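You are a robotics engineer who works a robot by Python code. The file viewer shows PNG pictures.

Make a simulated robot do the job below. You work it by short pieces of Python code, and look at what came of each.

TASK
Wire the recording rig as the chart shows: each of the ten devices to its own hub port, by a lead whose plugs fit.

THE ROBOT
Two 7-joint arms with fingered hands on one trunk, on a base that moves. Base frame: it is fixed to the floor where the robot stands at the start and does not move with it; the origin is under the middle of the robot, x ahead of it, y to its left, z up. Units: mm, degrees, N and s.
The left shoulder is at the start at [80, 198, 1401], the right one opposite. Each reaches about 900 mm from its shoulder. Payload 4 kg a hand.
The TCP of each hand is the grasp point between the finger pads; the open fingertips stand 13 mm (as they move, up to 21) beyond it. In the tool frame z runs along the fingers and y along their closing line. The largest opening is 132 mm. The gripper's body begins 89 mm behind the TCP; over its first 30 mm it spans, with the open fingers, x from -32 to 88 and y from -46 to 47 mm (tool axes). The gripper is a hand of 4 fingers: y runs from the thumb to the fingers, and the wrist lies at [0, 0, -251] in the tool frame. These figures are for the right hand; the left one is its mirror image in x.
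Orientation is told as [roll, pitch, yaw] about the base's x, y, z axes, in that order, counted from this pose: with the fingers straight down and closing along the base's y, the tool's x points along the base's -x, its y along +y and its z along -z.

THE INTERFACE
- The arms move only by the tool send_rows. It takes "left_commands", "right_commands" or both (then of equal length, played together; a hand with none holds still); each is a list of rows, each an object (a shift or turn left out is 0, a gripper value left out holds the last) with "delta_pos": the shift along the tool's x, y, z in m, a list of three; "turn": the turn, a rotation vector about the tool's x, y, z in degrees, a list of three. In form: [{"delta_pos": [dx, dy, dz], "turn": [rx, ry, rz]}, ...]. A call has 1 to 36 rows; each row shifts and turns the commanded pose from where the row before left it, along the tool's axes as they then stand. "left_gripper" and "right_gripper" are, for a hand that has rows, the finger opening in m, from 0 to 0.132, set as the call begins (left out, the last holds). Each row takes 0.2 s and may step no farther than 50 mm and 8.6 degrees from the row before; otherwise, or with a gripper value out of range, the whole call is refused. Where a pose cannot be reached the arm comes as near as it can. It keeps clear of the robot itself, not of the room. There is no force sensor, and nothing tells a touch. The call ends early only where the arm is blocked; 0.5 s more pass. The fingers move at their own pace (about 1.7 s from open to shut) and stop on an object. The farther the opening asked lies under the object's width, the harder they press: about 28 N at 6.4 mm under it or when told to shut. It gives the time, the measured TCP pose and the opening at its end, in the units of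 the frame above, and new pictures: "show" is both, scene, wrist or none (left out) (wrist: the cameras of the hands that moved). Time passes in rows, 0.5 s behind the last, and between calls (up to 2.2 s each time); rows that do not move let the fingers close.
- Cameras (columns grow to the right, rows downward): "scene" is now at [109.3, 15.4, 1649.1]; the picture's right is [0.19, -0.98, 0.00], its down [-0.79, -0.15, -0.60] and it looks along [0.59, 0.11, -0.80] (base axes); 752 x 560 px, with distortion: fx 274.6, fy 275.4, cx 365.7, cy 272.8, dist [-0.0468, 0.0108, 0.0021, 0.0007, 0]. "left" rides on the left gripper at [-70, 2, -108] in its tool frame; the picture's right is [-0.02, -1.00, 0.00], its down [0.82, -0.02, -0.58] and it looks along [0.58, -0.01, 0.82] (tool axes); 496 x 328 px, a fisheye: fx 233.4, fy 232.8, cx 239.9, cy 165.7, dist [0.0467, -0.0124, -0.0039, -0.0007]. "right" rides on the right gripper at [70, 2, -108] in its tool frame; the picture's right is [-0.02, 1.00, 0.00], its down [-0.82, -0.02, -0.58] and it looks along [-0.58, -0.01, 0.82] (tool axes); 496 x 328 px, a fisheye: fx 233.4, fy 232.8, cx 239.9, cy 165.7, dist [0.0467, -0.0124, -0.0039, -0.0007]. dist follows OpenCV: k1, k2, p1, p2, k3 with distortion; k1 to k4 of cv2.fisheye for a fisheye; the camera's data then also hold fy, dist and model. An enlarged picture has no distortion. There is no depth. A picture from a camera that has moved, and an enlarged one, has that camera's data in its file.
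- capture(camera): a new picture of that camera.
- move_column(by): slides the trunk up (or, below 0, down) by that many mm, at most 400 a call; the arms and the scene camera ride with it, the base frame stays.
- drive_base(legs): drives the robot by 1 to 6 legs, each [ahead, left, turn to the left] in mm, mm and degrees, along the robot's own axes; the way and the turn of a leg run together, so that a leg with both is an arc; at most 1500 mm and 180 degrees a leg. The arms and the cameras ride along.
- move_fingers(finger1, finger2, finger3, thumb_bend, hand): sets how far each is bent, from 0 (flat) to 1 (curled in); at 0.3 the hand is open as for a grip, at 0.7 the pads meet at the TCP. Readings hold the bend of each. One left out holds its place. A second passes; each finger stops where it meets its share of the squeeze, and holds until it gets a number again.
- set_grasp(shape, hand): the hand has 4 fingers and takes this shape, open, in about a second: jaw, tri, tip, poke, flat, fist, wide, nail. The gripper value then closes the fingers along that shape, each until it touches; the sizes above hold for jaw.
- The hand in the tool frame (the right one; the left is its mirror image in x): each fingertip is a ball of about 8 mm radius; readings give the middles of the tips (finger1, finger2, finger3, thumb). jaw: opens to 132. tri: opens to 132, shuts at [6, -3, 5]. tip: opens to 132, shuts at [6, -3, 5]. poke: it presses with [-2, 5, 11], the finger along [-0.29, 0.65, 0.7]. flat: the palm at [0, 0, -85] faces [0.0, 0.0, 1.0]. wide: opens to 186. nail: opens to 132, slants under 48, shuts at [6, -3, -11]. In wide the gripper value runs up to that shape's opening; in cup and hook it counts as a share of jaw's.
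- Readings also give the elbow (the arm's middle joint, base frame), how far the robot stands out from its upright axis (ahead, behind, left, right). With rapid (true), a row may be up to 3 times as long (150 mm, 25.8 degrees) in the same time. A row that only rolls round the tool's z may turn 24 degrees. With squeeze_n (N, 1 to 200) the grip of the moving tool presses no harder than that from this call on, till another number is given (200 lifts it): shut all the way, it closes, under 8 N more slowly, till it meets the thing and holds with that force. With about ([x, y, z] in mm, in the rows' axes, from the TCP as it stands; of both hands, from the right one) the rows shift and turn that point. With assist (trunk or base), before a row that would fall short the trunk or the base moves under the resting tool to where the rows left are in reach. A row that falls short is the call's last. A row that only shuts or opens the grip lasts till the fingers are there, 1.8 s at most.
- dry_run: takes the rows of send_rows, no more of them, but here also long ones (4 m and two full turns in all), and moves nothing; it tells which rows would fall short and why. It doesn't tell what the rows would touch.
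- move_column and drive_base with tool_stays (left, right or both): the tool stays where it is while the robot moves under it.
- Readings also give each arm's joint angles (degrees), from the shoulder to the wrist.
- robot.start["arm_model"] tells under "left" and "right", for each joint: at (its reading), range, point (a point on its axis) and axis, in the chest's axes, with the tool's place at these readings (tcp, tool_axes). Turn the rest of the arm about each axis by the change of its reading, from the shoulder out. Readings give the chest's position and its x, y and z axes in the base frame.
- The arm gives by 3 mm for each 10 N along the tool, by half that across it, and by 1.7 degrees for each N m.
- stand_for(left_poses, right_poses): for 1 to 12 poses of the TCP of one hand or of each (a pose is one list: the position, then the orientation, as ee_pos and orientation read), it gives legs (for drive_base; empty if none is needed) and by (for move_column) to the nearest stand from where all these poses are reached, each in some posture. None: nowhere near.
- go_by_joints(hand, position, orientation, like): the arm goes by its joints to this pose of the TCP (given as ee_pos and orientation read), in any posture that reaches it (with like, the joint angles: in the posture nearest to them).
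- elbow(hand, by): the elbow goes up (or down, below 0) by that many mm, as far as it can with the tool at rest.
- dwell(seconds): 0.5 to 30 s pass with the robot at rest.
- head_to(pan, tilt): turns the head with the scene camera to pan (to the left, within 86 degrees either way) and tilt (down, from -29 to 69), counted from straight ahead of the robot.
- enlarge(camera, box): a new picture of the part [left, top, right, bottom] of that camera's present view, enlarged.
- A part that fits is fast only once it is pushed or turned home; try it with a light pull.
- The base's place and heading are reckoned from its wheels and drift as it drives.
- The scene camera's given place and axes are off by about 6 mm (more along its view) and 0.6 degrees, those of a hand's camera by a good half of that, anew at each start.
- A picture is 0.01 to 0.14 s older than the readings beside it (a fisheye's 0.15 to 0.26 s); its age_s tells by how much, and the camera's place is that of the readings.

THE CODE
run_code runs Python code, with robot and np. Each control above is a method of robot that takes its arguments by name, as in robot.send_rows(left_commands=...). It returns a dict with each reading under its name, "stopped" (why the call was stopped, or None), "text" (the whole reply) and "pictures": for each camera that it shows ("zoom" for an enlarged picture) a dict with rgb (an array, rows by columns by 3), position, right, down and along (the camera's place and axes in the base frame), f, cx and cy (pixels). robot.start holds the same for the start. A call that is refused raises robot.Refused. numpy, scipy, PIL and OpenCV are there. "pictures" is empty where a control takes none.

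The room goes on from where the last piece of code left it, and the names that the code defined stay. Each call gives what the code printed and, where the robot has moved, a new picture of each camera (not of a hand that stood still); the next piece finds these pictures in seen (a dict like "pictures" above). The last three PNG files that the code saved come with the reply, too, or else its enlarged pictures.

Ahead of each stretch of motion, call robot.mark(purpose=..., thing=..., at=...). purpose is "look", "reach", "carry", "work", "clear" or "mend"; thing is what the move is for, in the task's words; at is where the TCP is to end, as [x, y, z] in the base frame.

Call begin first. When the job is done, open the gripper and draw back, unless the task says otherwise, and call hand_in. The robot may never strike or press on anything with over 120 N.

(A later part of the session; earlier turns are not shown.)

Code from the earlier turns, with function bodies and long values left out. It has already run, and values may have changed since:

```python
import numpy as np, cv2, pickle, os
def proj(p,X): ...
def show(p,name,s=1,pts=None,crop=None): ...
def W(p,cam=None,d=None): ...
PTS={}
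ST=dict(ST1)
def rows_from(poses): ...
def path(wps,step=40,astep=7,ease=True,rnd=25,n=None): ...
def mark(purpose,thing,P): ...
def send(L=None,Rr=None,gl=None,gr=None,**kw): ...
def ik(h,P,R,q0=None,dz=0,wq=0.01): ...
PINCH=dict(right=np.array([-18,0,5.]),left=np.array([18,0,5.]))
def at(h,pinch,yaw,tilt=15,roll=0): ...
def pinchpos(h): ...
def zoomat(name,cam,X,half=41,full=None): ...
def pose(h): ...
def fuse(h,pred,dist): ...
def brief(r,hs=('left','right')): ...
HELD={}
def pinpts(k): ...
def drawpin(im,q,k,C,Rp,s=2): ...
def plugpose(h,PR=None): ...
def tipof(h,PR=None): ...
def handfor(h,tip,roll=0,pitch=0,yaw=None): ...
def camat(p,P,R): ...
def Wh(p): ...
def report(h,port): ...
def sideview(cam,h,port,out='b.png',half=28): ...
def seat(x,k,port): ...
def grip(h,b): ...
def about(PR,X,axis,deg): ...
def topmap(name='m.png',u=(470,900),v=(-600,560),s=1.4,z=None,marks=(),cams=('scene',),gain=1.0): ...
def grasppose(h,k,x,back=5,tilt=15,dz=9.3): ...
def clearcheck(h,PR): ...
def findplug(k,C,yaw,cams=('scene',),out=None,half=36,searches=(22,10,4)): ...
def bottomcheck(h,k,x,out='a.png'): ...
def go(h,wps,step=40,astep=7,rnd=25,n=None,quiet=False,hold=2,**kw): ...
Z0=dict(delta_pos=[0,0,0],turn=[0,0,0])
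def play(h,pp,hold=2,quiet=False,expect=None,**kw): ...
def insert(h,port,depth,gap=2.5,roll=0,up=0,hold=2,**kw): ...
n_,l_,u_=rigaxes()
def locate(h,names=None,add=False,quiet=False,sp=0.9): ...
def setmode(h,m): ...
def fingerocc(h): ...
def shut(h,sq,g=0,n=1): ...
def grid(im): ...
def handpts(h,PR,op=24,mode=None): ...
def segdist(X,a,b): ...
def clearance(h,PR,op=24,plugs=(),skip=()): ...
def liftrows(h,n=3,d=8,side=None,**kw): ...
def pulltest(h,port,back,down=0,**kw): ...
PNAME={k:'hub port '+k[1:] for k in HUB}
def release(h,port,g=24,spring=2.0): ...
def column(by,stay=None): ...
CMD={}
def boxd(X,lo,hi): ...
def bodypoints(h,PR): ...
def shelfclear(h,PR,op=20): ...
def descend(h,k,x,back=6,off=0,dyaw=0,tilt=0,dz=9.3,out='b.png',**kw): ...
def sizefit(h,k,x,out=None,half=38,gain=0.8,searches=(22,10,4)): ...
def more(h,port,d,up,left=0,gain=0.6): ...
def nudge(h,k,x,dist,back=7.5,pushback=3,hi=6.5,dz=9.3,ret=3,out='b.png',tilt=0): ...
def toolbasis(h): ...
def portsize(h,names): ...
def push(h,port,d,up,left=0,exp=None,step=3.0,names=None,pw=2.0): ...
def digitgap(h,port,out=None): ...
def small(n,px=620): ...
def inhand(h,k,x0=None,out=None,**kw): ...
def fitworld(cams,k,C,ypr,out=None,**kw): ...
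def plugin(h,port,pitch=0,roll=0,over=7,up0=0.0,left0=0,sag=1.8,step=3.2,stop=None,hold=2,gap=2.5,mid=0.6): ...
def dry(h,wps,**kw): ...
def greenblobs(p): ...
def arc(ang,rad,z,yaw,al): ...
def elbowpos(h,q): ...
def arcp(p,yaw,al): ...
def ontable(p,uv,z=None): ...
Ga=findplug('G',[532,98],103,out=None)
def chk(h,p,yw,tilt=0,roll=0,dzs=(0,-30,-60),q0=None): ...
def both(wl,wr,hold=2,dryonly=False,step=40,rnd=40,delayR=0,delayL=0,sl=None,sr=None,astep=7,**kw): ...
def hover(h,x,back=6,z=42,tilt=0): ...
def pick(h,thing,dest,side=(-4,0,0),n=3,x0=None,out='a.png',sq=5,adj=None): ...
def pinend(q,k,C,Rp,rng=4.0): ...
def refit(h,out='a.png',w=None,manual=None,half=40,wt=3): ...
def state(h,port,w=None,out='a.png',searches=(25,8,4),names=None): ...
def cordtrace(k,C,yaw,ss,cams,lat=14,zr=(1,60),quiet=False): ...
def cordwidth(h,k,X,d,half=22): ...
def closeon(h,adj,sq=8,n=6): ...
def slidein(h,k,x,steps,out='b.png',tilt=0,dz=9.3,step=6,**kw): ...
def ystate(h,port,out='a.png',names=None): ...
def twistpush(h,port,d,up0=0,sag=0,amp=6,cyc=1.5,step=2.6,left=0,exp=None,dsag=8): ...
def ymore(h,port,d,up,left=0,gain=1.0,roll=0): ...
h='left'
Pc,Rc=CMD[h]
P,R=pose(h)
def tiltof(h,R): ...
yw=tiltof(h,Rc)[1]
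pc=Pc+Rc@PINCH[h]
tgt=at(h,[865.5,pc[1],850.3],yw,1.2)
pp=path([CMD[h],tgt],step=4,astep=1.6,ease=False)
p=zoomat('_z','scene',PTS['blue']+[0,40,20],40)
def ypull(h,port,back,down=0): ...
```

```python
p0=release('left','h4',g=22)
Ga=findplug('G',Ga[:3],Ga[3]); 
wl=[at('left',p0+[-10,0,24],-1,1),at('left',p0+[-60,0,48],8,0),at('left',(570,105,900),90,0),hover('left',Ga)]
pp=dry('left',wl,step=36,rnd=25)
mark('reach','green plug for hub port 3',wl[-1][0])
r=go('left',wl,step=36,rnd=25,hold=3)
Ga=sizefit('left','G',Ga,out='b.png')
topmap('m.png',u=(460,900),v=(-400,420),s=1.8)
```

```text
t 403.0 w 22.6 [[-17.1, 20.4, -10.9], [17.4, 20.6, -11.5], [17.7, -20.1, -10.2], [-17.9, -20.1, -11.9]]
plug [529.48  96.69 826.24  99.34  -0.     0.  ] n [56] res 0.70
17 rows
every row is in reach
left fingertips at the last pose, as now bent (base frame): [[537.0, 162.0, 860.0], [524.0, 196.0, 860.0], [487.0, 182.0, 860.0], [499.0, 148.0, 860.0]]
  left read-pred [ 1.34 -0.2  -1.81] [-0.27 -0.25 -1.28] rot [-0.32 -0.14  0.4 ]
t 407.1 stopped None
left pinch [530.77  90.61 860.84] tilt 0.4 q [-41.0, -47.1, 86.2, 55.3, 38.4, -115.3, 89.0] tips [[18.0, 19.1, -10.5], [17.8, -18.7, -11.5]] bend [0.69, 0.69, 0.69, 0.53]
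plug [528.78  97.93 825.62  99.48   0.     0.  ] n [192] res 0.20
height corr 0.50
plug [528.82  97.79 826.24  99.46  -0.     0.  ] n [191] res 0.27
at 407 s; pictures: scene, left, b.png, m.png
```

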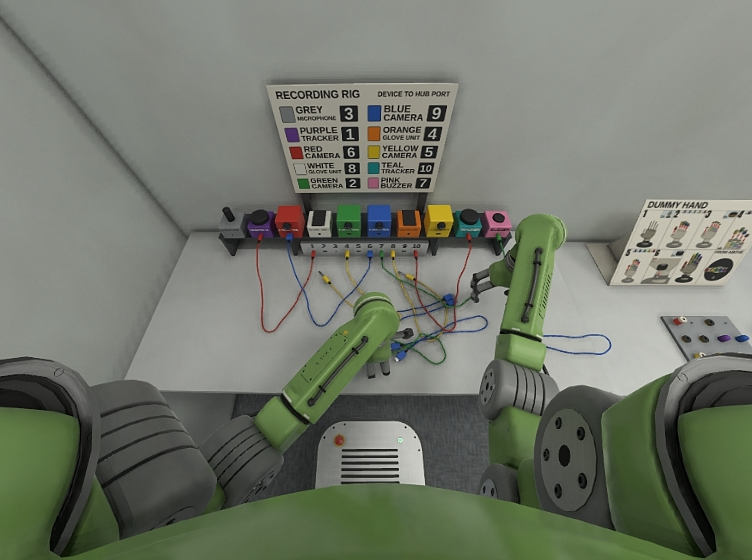

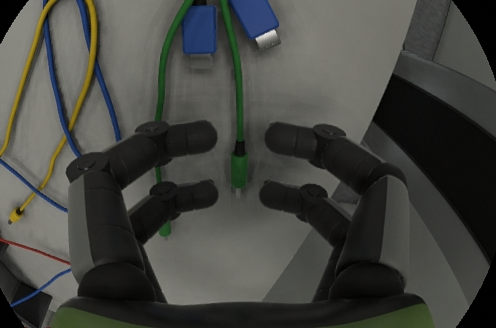

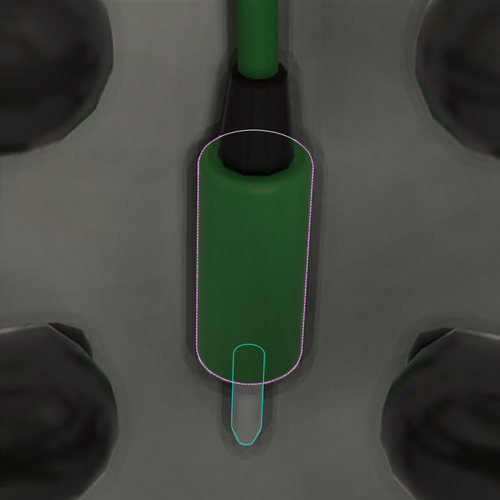

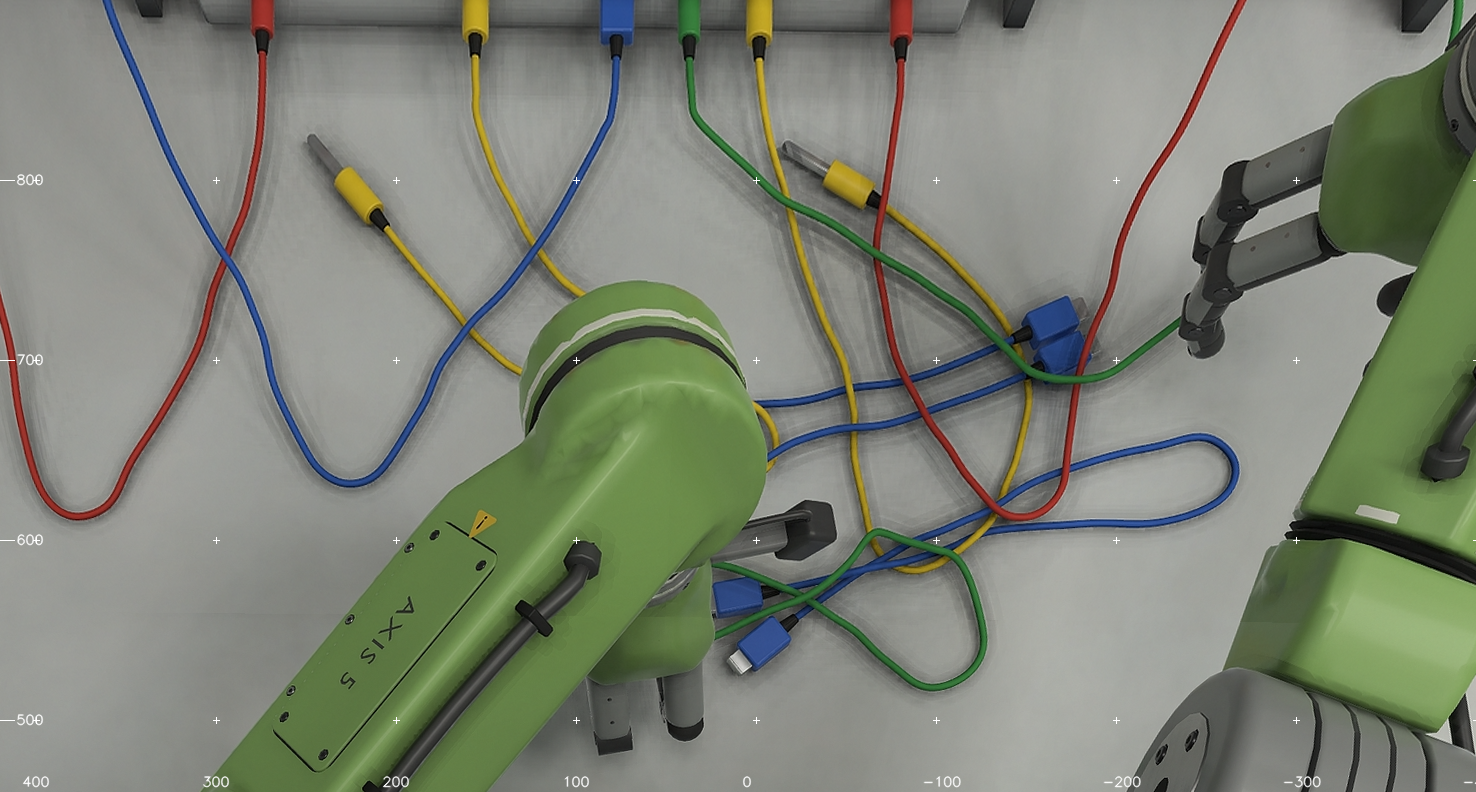

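```python
x=descend('left','G',Ga,back=6.5,dz=8.9,out='b.png')
```

```text
left read-pred [ 0.27 -2.75 -0.01] [-1.31 -0.76 -0.43] rot [ 0.15  0.15 -0.18]
t 408.6 stopped None
left pinch [529.68  90.36 829.14] tilt 0.2 q [-41.3, -44.1, 81.3, 53.2, 35.6, -110.3, 86.3] tips [[18.0, 19.1, -10.5], [17.8, -18.7, -11.5]] bend [0.69, 0.69, 0.69, 0.53]
pinch-G [-0.21 -1.01 -0.07]
expected [ 7.46 -0.36 -2.92]
in hand [ 7.26 -0.73 -3.37  0.17  0.18  0.  ] +- [0.13 0.01 0.14 0.06 0.25 0.1 ] n 202 res 0.16
at 409 s; pictures: scene, left, b.png
```

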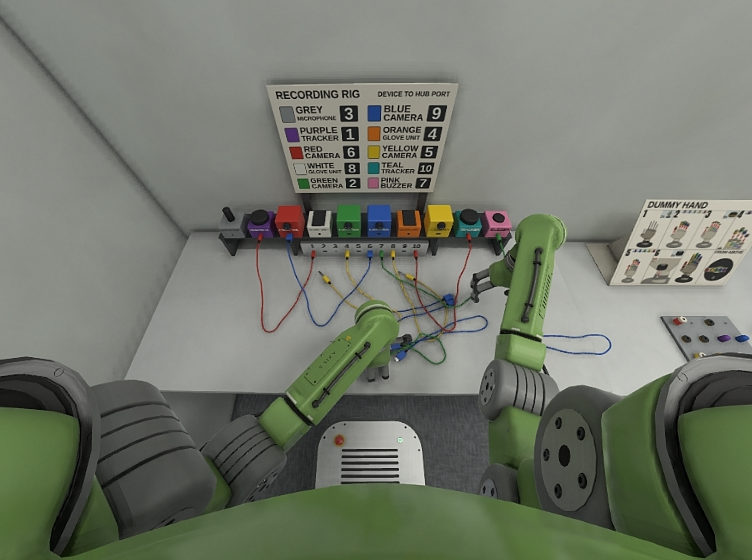

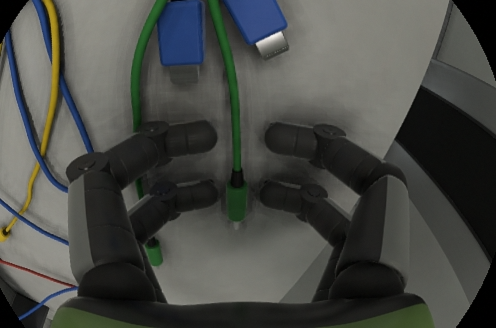

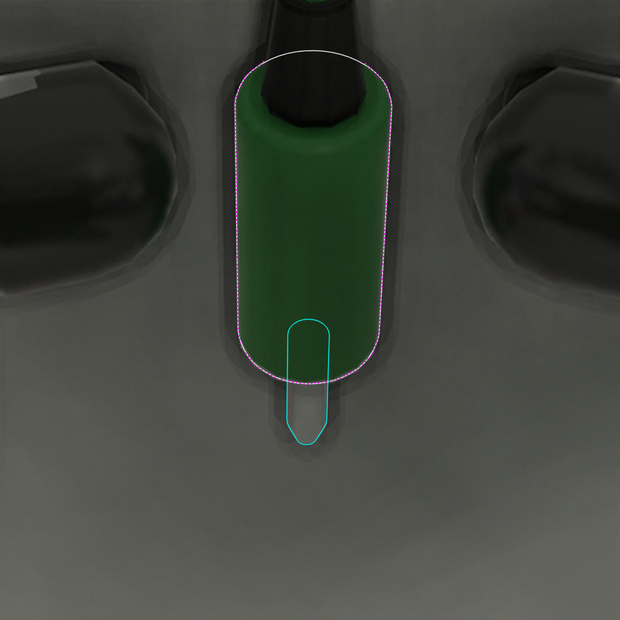

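```python
x=pick('left','green plug for hub port 3',PTS['h3']-[40,0,0],side=(1,-3,0))
xb=x.copy(); x=refit('left',out='b.png')
```

```text
t 410.3 w 0.8 [[-18.0, 6.0, -10.5], [18.0, 11.4, -10.6], [17.5, -11.0, -10.8], [-18.4, -8.0, -10.5]]
  left read-pred [1.67 0.79 1.31] [0.37 1.8  0.04] rot [-0.02  0.    0.02]
t 412.0 w 0.0 [[-18.1, 5.6, -10.4], [18.1, 11.3, -11.5], [18.5, -10.3, -11.1], [-18.4, -8.0, -10.5]]
in hand [ 7.53 -0.16 -4.66 -0.87  0.8  -0.  ] +- [0.41 0.02 0.45 0.1  0.76 0.1 ] n 100 res 0.20
pin end [(np.float64(0.45), np.float64(0.73)), (np.float64(0.9), np.float64(1.22)), (np.float64(1.65), np.float64(0.61))]
refit [ 8.24 -0.15 -5.46 -0.9   2.19 -0.  ] +- [0.17 0.02 0.18 0.09 0.19 0.1 ] n 100 res 0.31 pin -0.11
at 412 s; pictures: scene, left, a.png, b.png
```

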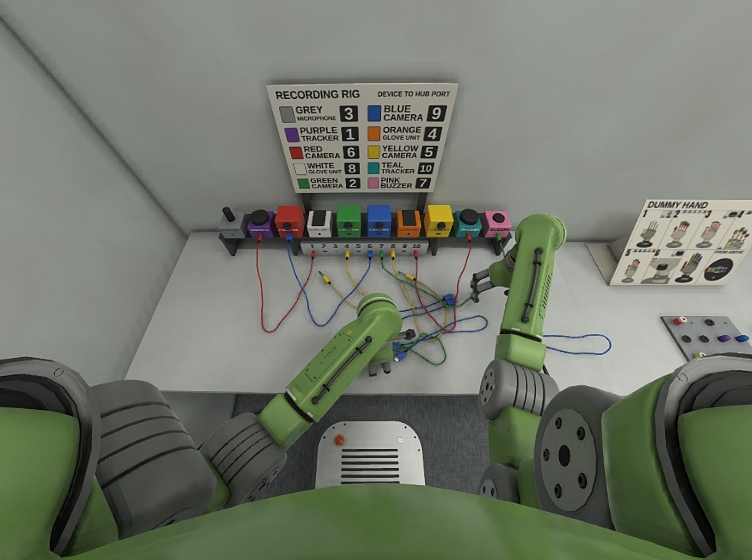

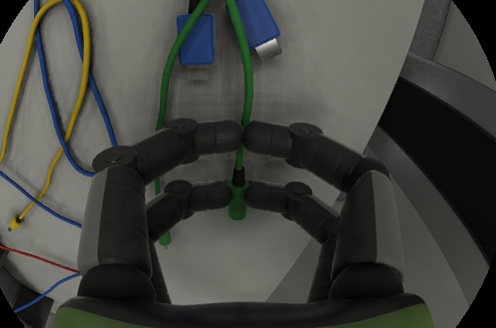

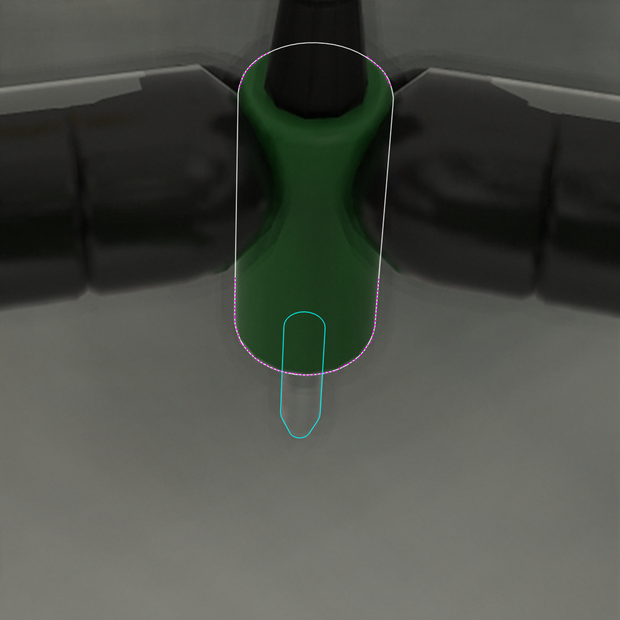

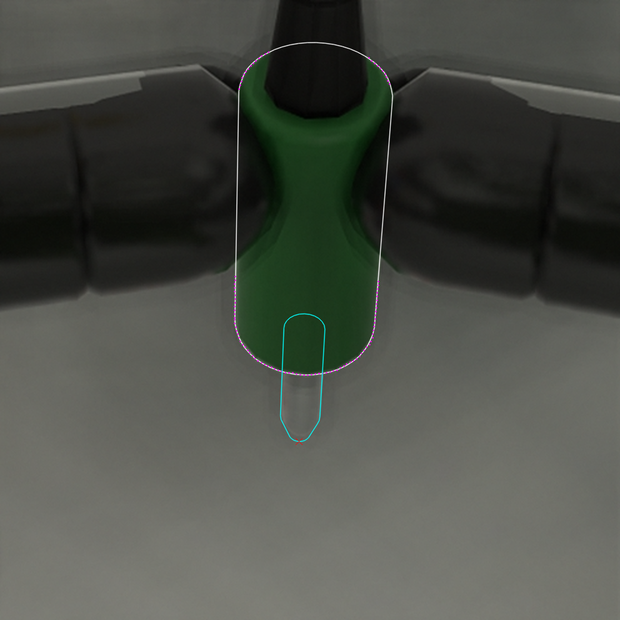

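```python
h='left'; HELD[h]=('G',np.array([7.4,-0.16,-4.5,-0.87,0.8,0]))
for ro in(-6,-8,-10,-12): print(ro,end=' '); clearance(h,handfor(h,PTS['h3']+13*n_,ro,1.5),op=6)
RO=-9; pre=handfor(h,PTS['h3']-9*n_,RO,1.5); print(tiltof(h,pre[1]))
wl=[at(h,(560,85,935),80,0),at(h,(680,130,945),35,0,-3),at(h,(790,186,885),4,0,-8),handfor(h,PTS['h3']-24*n_+6*u_,RO,1.5),pre]
pp=dry(h,wl,step=34,rnd=30)
r=go(h,wl,step=34,rnd=30,hold=3); e=state(h,'h3')
topmap('m.png',u=(460,900),v=(-400,420),s=1.8)
```

```text
-6 clearance {'face': 7.3, 'table': 23.8, 'h4': 3.2}
-8 clearance {'face': 7.3, 'table': 23.4, 'h4': 4.4, 'h1': 24.1}
-10 clearance {'face': 7.3, 'table': 23.0, 'h4': 5.5, 'h1': 22.3}
-12 clearance {'face': 7.3, 'table': 22.6, 'h4': 6.6, 'h1': 20.5}
(np.float64(0.5737098572306983), np.float64(0.033736529673626885), np.float64(-9.006756811237318))
18 rows
every row is in reach
left fingertips at the last pose, as now bent (base frame): [[758.0, 336.0, 853.0], [794.0, 339.0, 855.0], [790.0, 359.0, 852.0], [755.0, 350.0, 851.0]]
  left read-pred [ 2.7   0.06 -0.87] [ 2.88  2.73 -0.92] rot [ 0.01 -0.16 -0.02]
t 416.5 stopped None
left pinch [845.71 194.28 853.11] tilt 9.0 q [-5.4, 22.9, 33.6, 35.8, 44.5, -110.2, -48.8] tips [[18.1, 11.2, -12.1], [18.5, -10.3, -11.1]] bend [0.75, 0.74, 0.74, 0.84]
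in hand [ 7.79  0.02 -4.34 -0.34  1.54 -0.  ] +- [0.36 0.02 0.39 0.11 0.66 0.1 ] n 102 res 0.19
locate ['h2', 'h3', 'h9', 'blue'] corr [-0.87 -1.14  1.16  0.08 -0.06 -0.07] +- [0.17 0.09 0.17] max res 0.6
tip-port (in,left,up) [-6.87  0.61  0.94] yaw 0.5 pitch 2.4 roll -8.9
pinch [844.83 193.1  854.3 ] tips [[-18.1, 5.6, -10.4], [18.1, 11.2, -12.1], [18.5, -10.3, -11.1], [-17.4, -6.9, -9.5]]
at 416 s; pictures: scene, left, a.png, m.png
```

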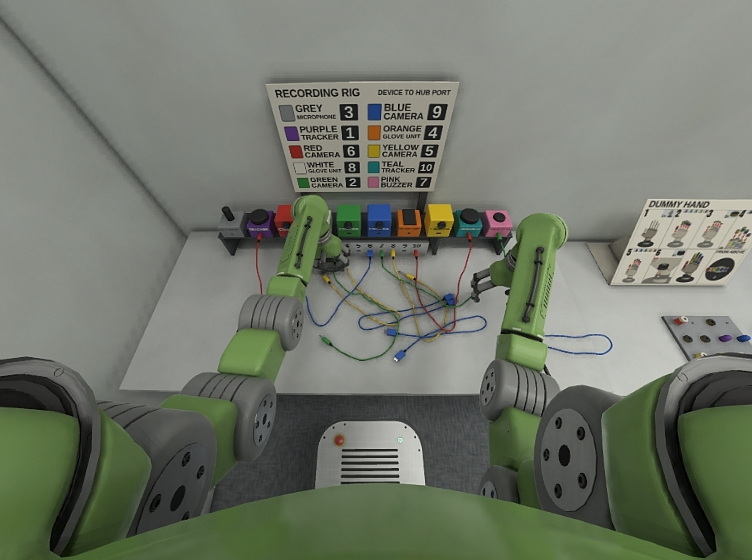

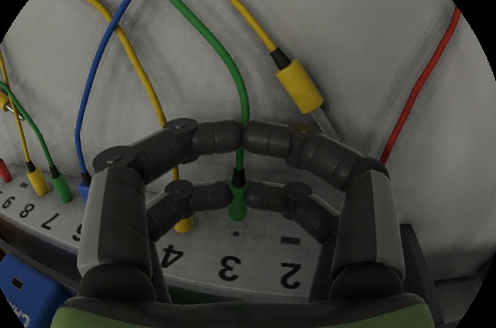

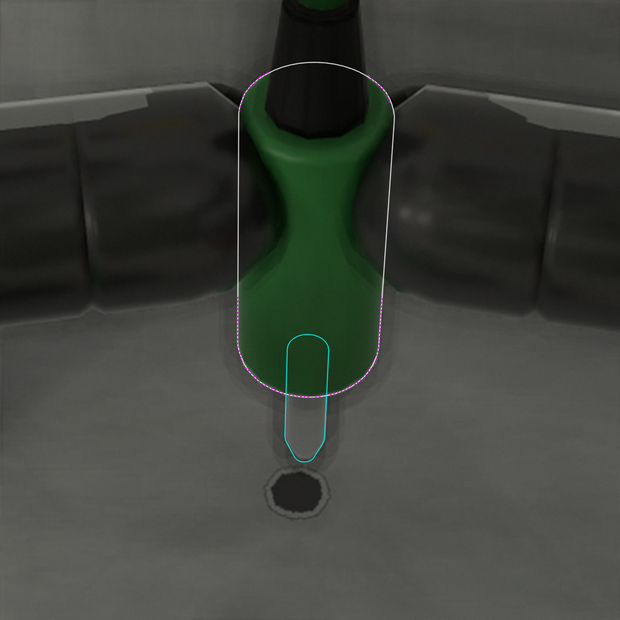

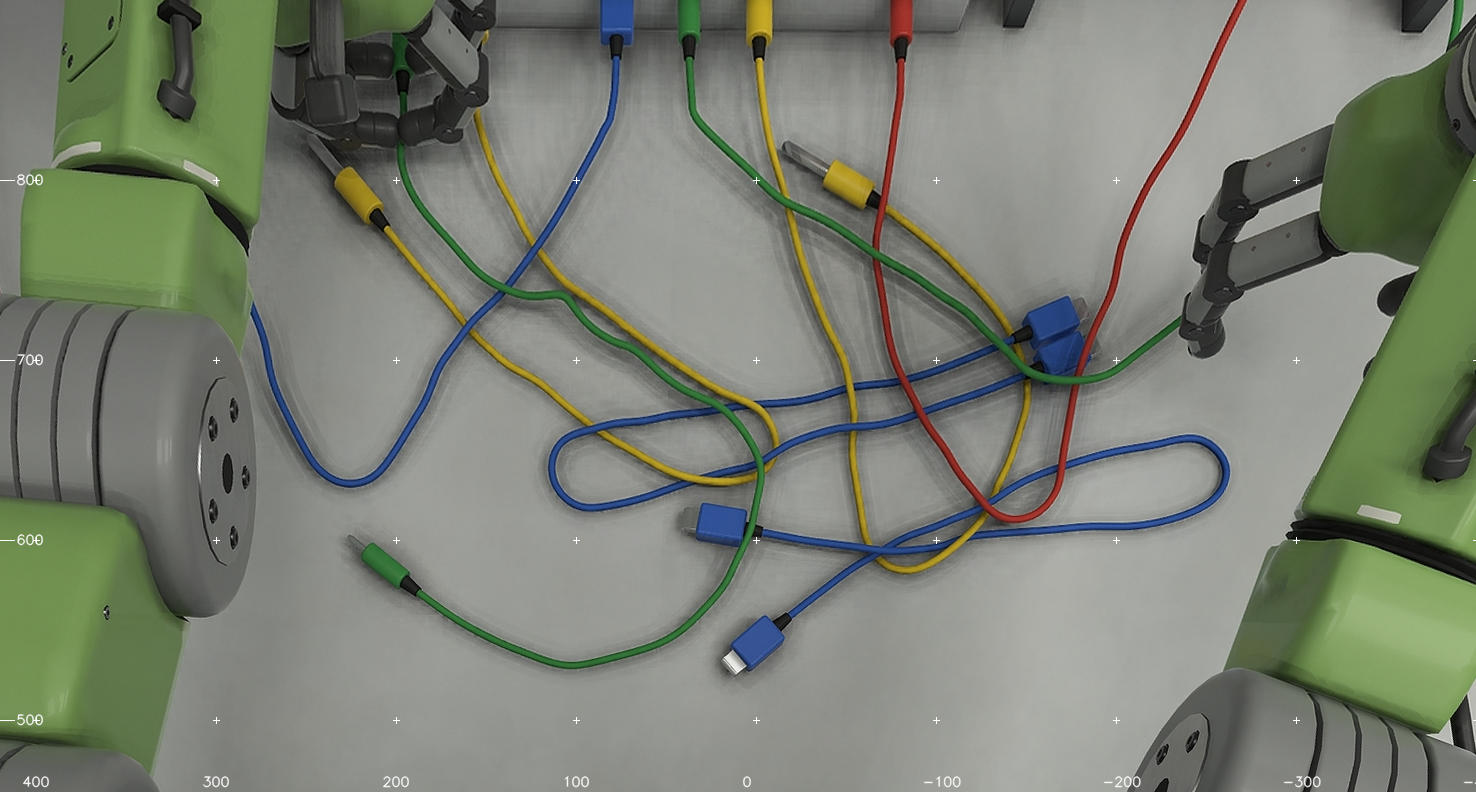

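```python
r=plugin('left','h3',pitch=1.8,roll=-9,over=7.0,sag=2.0,up0=0.0)
e=state('left','h3'); print('cmd-actual',CMD['left'][0]-pose('left')[0],tiltof('left',pose('left')[1])); g0=digitgap('left','h3')
```

```text
left read-pred [-0.25 -0.6  -1.32] [ 0.17  1.1  -0.79] rot [0.12 0.5  0.02]
t 418.9 stopped None
left pinch [866.31 192.66 854.73] tilt 8.9 q [-5.3, 32.5, 26.4, 29.8, 42.8, -106.7, -51.6] tips [[17.5, 9.8, -11.2], [18.5, -10.3, -11.1]] bend [0.75, 0.74, 0.74, 0.84]
chest [0.0018, -0.0001, 1.0]
in hand [ 7.06  0.06 -4.52 -0.15  0.13 -0.  ] +- [0.41 0.02 0.45 0.12 0.72 0.1 ] n 93 res 0.21
locate ['h9'] corr [-1.21 -0.5   0.11 -0.   -0.   -0.03] +- [0.49 0.84 0.44] max res 0.2
tip-port (in,left,up) [12.61 -0.43  0.03] yaw -0.0 pitch -0.1 roll -8.9
pinch [865.11 192.15 854.84] tips [[-18.1, 5.6, -10.4], [17.5, 9.8, -11.2], [18.5, -10.3, -11.1], [-17.4, -6.9, -9.5]]
cmd-actual [6.72 0.32 1.76] (np.float64(-0.271428130653996), np.float64(-0.6231506036884124), np.float64(-8.885023242770341))
edge 4.70 print 18.40 gap 13.70
at 419 s; pictures: scene, left, a.png
```

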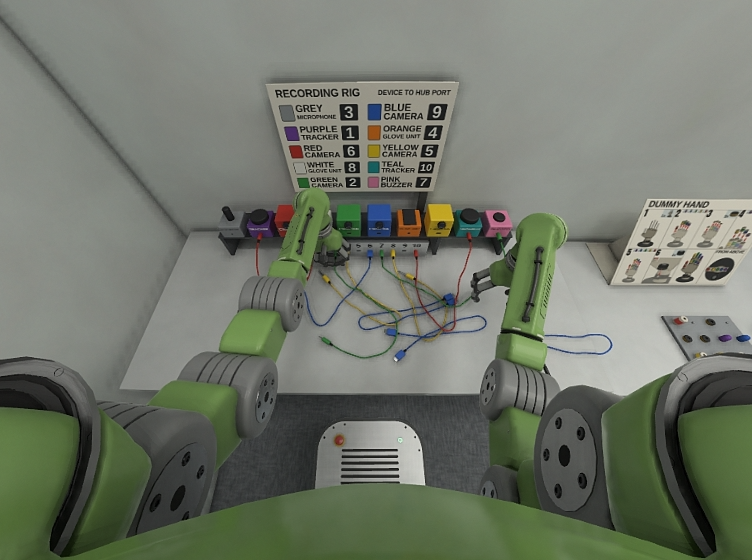

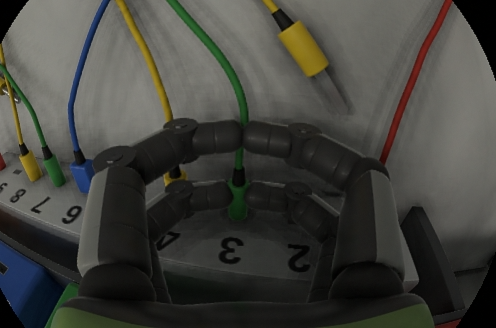

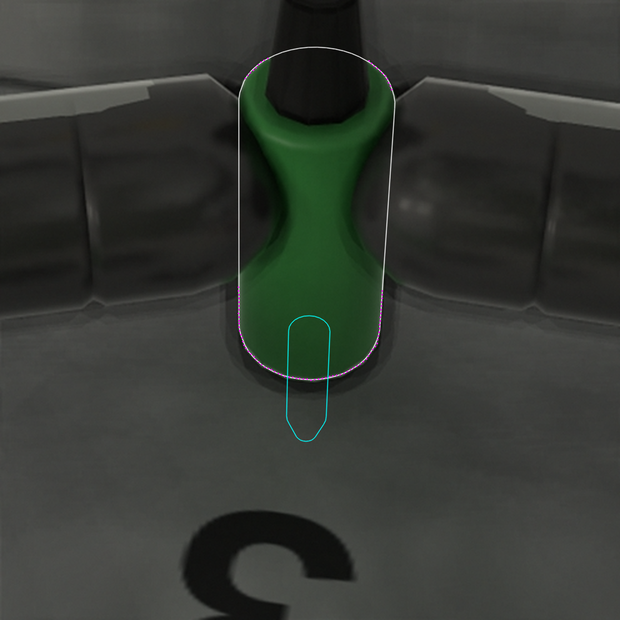

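```python
e=more('left','h3',2.3,1.0,gain=1.0); g1=digitgap('left','h3'); print(tiltof('left',pose('left')[1]))
```

```text
left read-pred [ 2.2   0.29 -2.46] [ 1.52  0.46 -1.82] rot [-0.01  0.05 -0.04]
chest [0.0008, -0.0003, 1.0]
in hand [ 6.82  0.08 -4.38 -0.13 -0.17 -0.  ] +- [0.4  0.02 0.44 0.11 0.71 0.1 ] n 93 res 0.24
locate ['h9'] corr [-0.16 -0.2   0.32 -0.01 -0.   -0.01] +- [0.45 0.8  0.43] max res 0.1
tip-port (in,left,up) [14.03 -0.47 -0.33] yaw -0.1 pitch -0.5 roll -8.9
pinch [866.77 192.09 854.52] tips [[-18.1, 5.6, -10.4], [17.5, 9.8, -11.2], [18.5, -10.3, -11.1], [-17.4, -6.9, -9.5]]
cmd-actual [7.37 0.34 3.07]
edge 5.50 print 18.20 gap 12.70
(np.float64(-0.32058765990951277), np.float64(-0.6714584261303744), np.float64(-8.901601191761317))
at 420 s; pictures: scene, a.png
```

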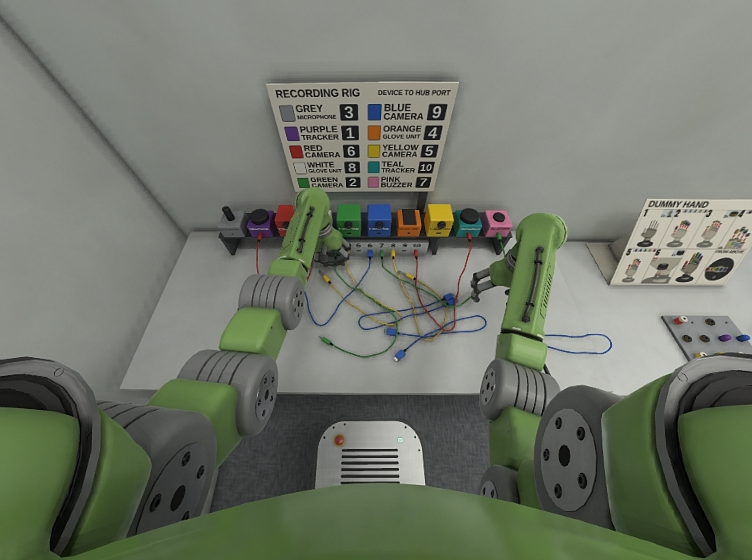

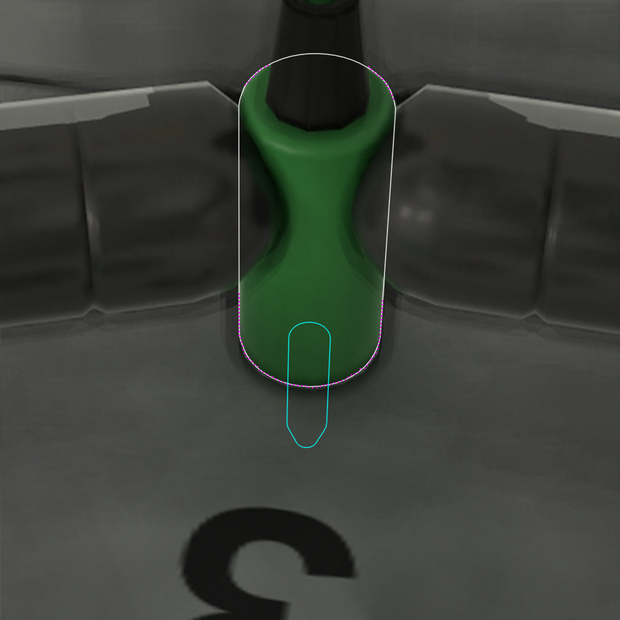

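```python
e=pulltest('left','h3',back=10.3,down=3.1); g2=digitgap('left','h3')
```

```text
left read-pred [-0.99  0.36 -0.35] [-0.96 -0.48 -0.62] rot [-0.13 -0.53  0.28]
chest [0.004, 0.0004, 1.0]
in hand [ 7.45  0.11 -4.49 -0.11 -0.75 -0.  ] +- [0.38 0.02 0.42 0.12 0.65 0.1 ] n 95 res 0.21
locate ['h9'] corr [-0.15 -0.1   0.09 -0.   -0.   -0.01] +- [0.45 0.79 0.43] max res 0.0
tip-port (in,left,up) [13.72 -0.36 -0.36] yaw 0.1 pitch -0.5 roll -9.0
pinch [865.78 192.08 854.55] tips [[-18.1, 5.6, -10.4], [17.5, 9.8, -11.2], [18.5, -10.3, -11.1], [-17.4, -6.9, -9.5]]
edge 5.30 print 18.00 gap 12.70
at 421 s; pictures: scene, a.png
```

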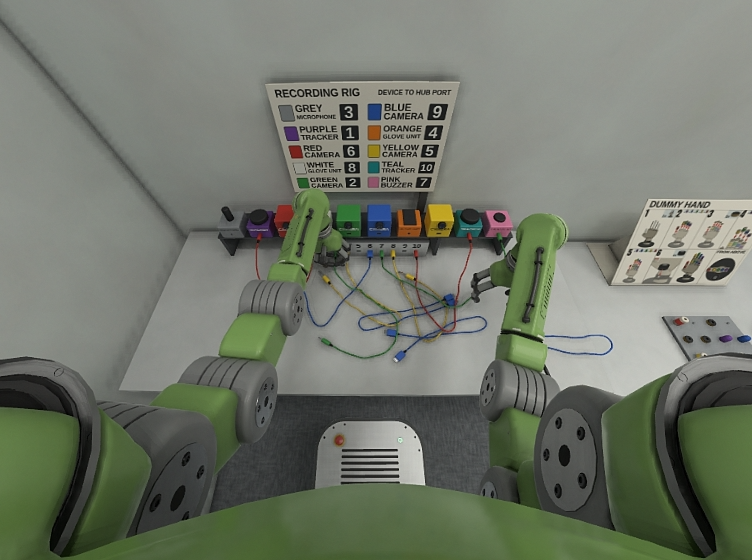

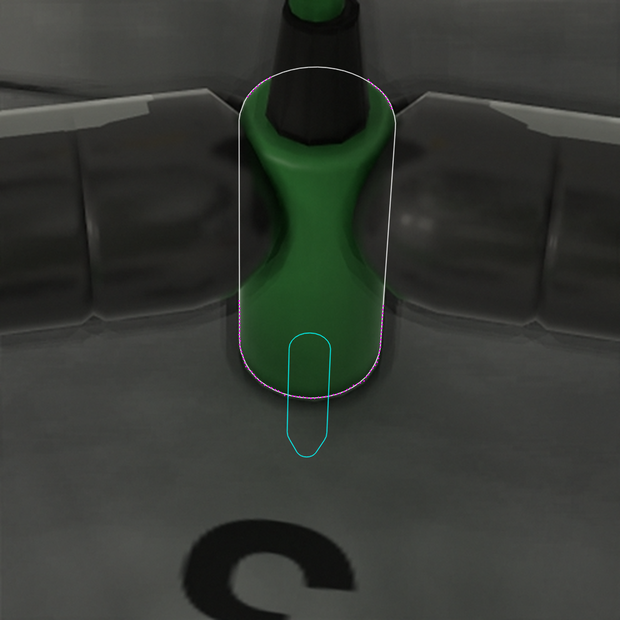

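```python
h='left'
for op in(14,16,18): clearance(h,pose(h),op=op)
Gb=findplug('G',[586,206],48)
p0=release(h,'h3',g=16)
wl=[at(h,p0+[-7,3,22],-1,1,-8),at(h,p0+[-60,6,46],4,0,-3),at(h,(620,203,895),42,0),hover(h,Gb)]
mark('reach','green plug for the grey microphone',wl[-1][0])
pp=path([pose(h)]+wl,34,7,rnd=25); rows=rows_from(pp)
r=send(L=rows+[Z0]*3); fuse(h,pp[-1],300); brief(r,[h])
Gb=sizefit(h,'G',Gb,out='b.png')
```

```text
clearance {'face': 6.2, 'table': 23.4, 'h4': 3.4, 'h1': 21.8}
clearance {'face': 6.2, 'table': 23.3, 'h4': 3.0, 'h1': 21.1}
clearance {'face': 6.2, 'table': 23.1, 'h4': 2.6, 'h1': 20.4}
plug [583.04 205.86 826.24  58.44  -0.    -0.  ] n [54] res 0.60
t 422.0 w 16.0 [[-17.6, 16.2, -9.6], [18.6, 16.1, -10.1], [18.0, -17.0, -10.9], [-17.7, -15.8, -10.6]]
  left read-pred [-1.18  2.42  0.49] [-2.5   1.07 -0.34] rot [0.18 0.14 0.02]
t 425.2 stopped None
left pinch [578.33 202.23 862.4 ] tilt 0.2 q [-19.2, -47.4, 74.2, 73.5, 43.7, -125.0, 31.4] tips [[18.0, 16.1, -11.2], [18.0, -17.0, -10.9]] bend [0.71, 0.71, 0.71, 0.56]
plug [583.94 206.66 824.39  58.46   0.    -0.  ] n [190] res 0.30
height corr 1.48
plug [583.78 206.49 826.24  58.45   0.    -0.  ] n [190] res 0.31
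at 425 s; pictures: scene, left, b.png
```

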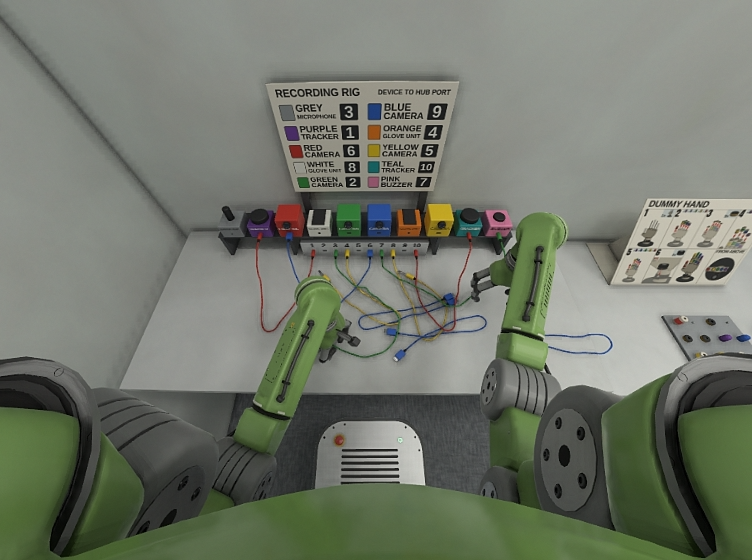

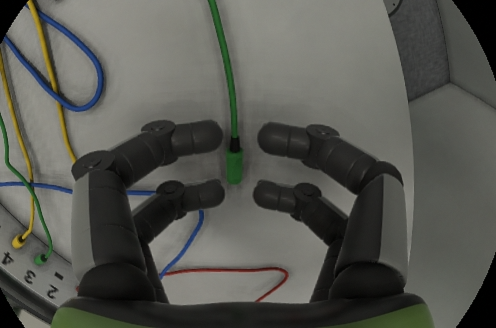

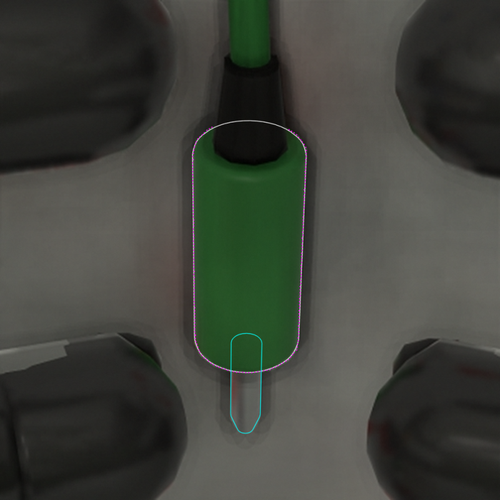

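```python
x=descend('left','G',Gb,back=6.2,dz=8.9,out='b.png',gl=21)
```

```text
left read-pred [ 0.27 -1.4  -1.21] [ 0.05 -0.77 -0.34] rot [-0.24  0.13 -0.18]
t 426.7 stopped None
left pinch [580.7  200.61 828.69] tilt 0.3 q [-19.0, -43.9, 68.5, 71.3, 40.1, -118.0, 27.3] tips [[18.2, 18.5, -11.5], [18.5, -18.0, -10.9]] bend [0.69, 0.69, 0.7, 0.53]
pinch-G [ 0.17 -0.6  -0.52]
expected [ 6.63  0.47 -2.41]
in hand [ 7.38  0.98 -3.49 -0.03  1.82  0.  ] +- [0.14 0.01 0.15 0.07 0.32 0.1 ] n 203 res 0.23
at 427 s; pictures: scene, left, b.png
```

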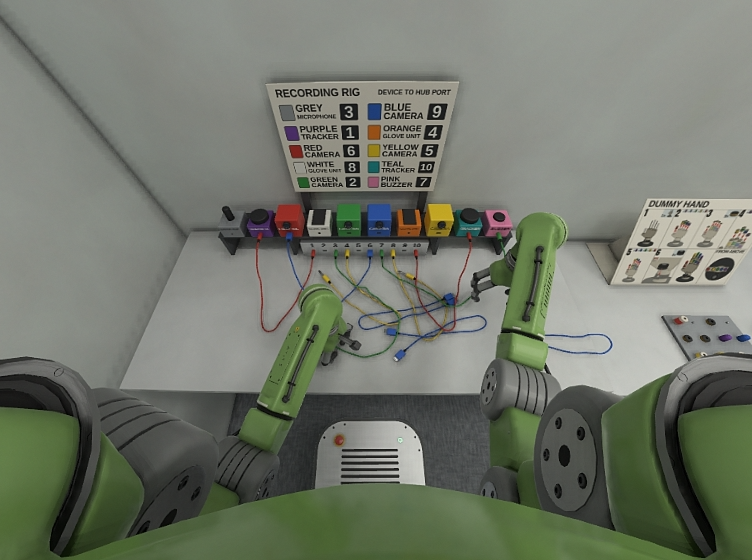

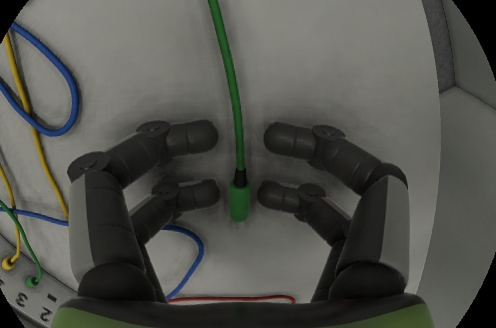

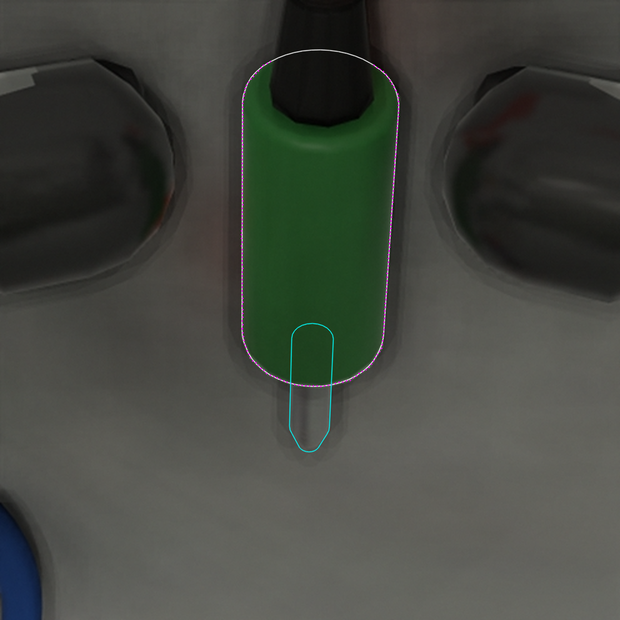

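```python
h='left'; x=pick(h,'green plug for the grey microphone',PTS['grey']-[40,0,0],side=(0,-3,0))
pre=handfor(h,PTS['grey']-9*n_,0,1.5); print(tiltof(h,pre[1])); clearance(h,handfor(h,PTS['grey']+13*n_,0,1.5),op=6)
wl=[at(h,(585,160,935),52,0),at(h,(620,125,1035),38,8),at(h,(700,320,1050),15,8),at(h,(790,495,975),0,2),handfor(h,PTS['grey']-26*n_+3*u_,0,1.5),pre]
pp=dry(h,wl,step=38,rnd=45)
for P,R in pp[::3]:
    q,e=ik(h,P,R); print(P+R@PINCH[h],np.round(q),round(e,1))
```

```text
t 427.6 w 6.2 [[-17.7, 8.6, -11.0], [17.8, 13.3, -11.3], [18.4, -12.9, -10.6], [-18.2, -10.0, -10.8]]
wait 1.9 [[-17.2, 7.0, -10.2], [17.9, 11.4, -11.1], [17.7, -11.1, -11.1], [-18.4, -7.7, -10.0]]
  left read-pred [-0.04 -0.14 -0.97] [-1.92 -1.47 -1.87] rot [-0.08  0.02 -0.03]
t 430.4 w 0.9 [[-18.2, 6.3, -10.7], [18.5, 10.8, -12.4], [17.5, -9.8, -11.7], [-18.4, -7.7, -10.0]]
in hand [ 7.61  0.2  -3.06  0.44  2.39 -0.  ] +- [0.36 0.02 0.39 0.13 0.69 0.1 ] n 101 res 0.26
(np.float64(-0.888887779021691), np.float64(-1.1420377448538905), np.float64(-0.006600531012482924))
clearance {'face': 5.4, 'table': 112.0}
20 rows
every row is in reach
left fingertips at the last pose, as now bent (base frame): [[700.0, 650.0, 941.0], [737.0, 652.0, 942.0], [733.0, 672.0, 942.0], [698.0, 664.0, 940.0]]
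[580.23 194.22 851.96] [ -20.  -45.   72.   72.   43. -122.   30.] 0.0
[589.2  158.88 940.1 ] [ -26.  -48.   90.   66.   52. -138.   39.] 0.0
[ 624.02  142.28 1029.92] [ -30.  -38.   95.   64.   64. -162.   45.] 0.0
[ 665.4   235.09 1043.46] [ -11.  -37.   95.   66.   65. -160.   14.] 0.0
[ 707.78  334.24 1042.05] [   7.  -25.   89.   59.   66. -156.  -16.] 0.0
[ 754.94  426.6  1004.36] [  19.   -1.   65.   55.   65. -153.  -38.] 0.0
[811.7  503.88 957.9 ] [  24.   27.   37.   42.   51. -135.  -64.] 0.0
at 430 s; pictures: scene, left, a.png
```

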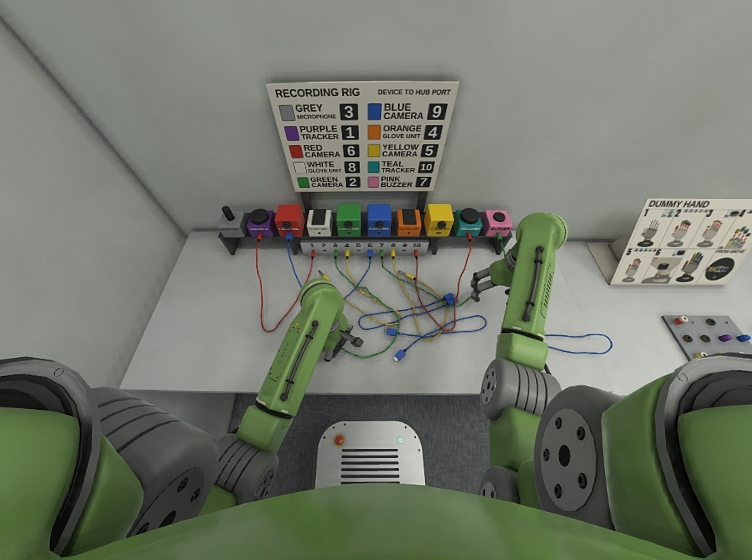

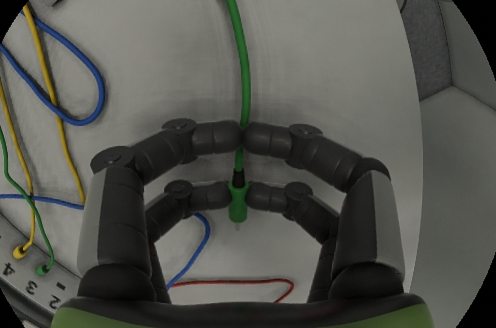

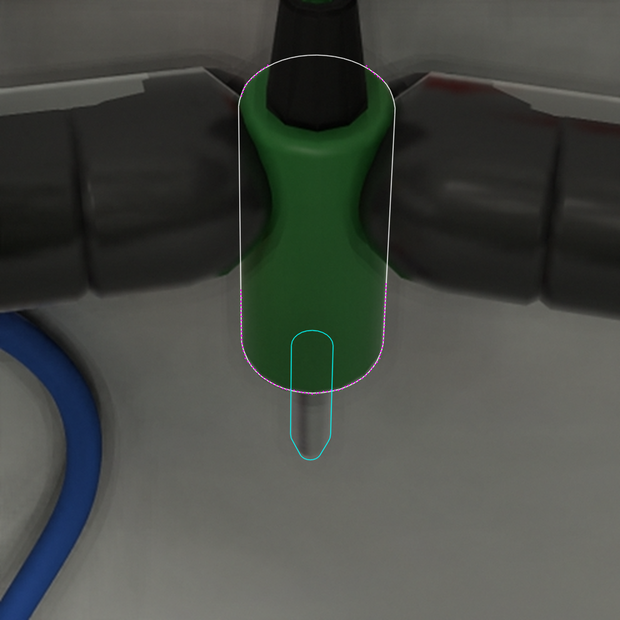

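```python
r=go(h,wl,step=38,rnd=45,hold=4); e=state(h,'grey')
topmap('m.png',u=(460,900),v=(-400,420),s=1.8)
```

```text
left read-pred [ 2.65 -0.83  1.22] [ 3.59 -1.26  0.29] rot [ 0.19 -0.2   0.06]
t 435.9 stopped None
left pinch [849.64 510.04 941.48] tilt 0.7 q [22.9, 40.2, 26.3, 32.3, 42.3, -123.2, -71.2] tips [[19.1, 9.9, -11.9], [17.5, -9.8, -11.7]] bend [0.76, 0.74, 0.74, 0.85]
in hand [ 7.49  0.12 -3.28  0.02  1.6  -0.  ] +- [0.38 0.02 0.42 0.12 0.72 0.1 ] n 95 res 0.23
locate ['h2', 'grey'] corr [-0.82  0.76 -0.14 -0.01  0.01 -0.01] +- [0.36 0.11 0.28] max res 0.1
tip-port (in,left,up) [-7.   -0.46  0.17] yaw -0.4 pitch 0.9 roll 0.2
pinch [848.82 510.81 941.34] tips [[-18.2, 6.3, -10.7], [19.1, 9.9, -11.9], [17.5, -9.8, -11.7], [-18.4, -7.7, -10.0]]
at 436 s; pictures: scene, left, a.png, m.png
```

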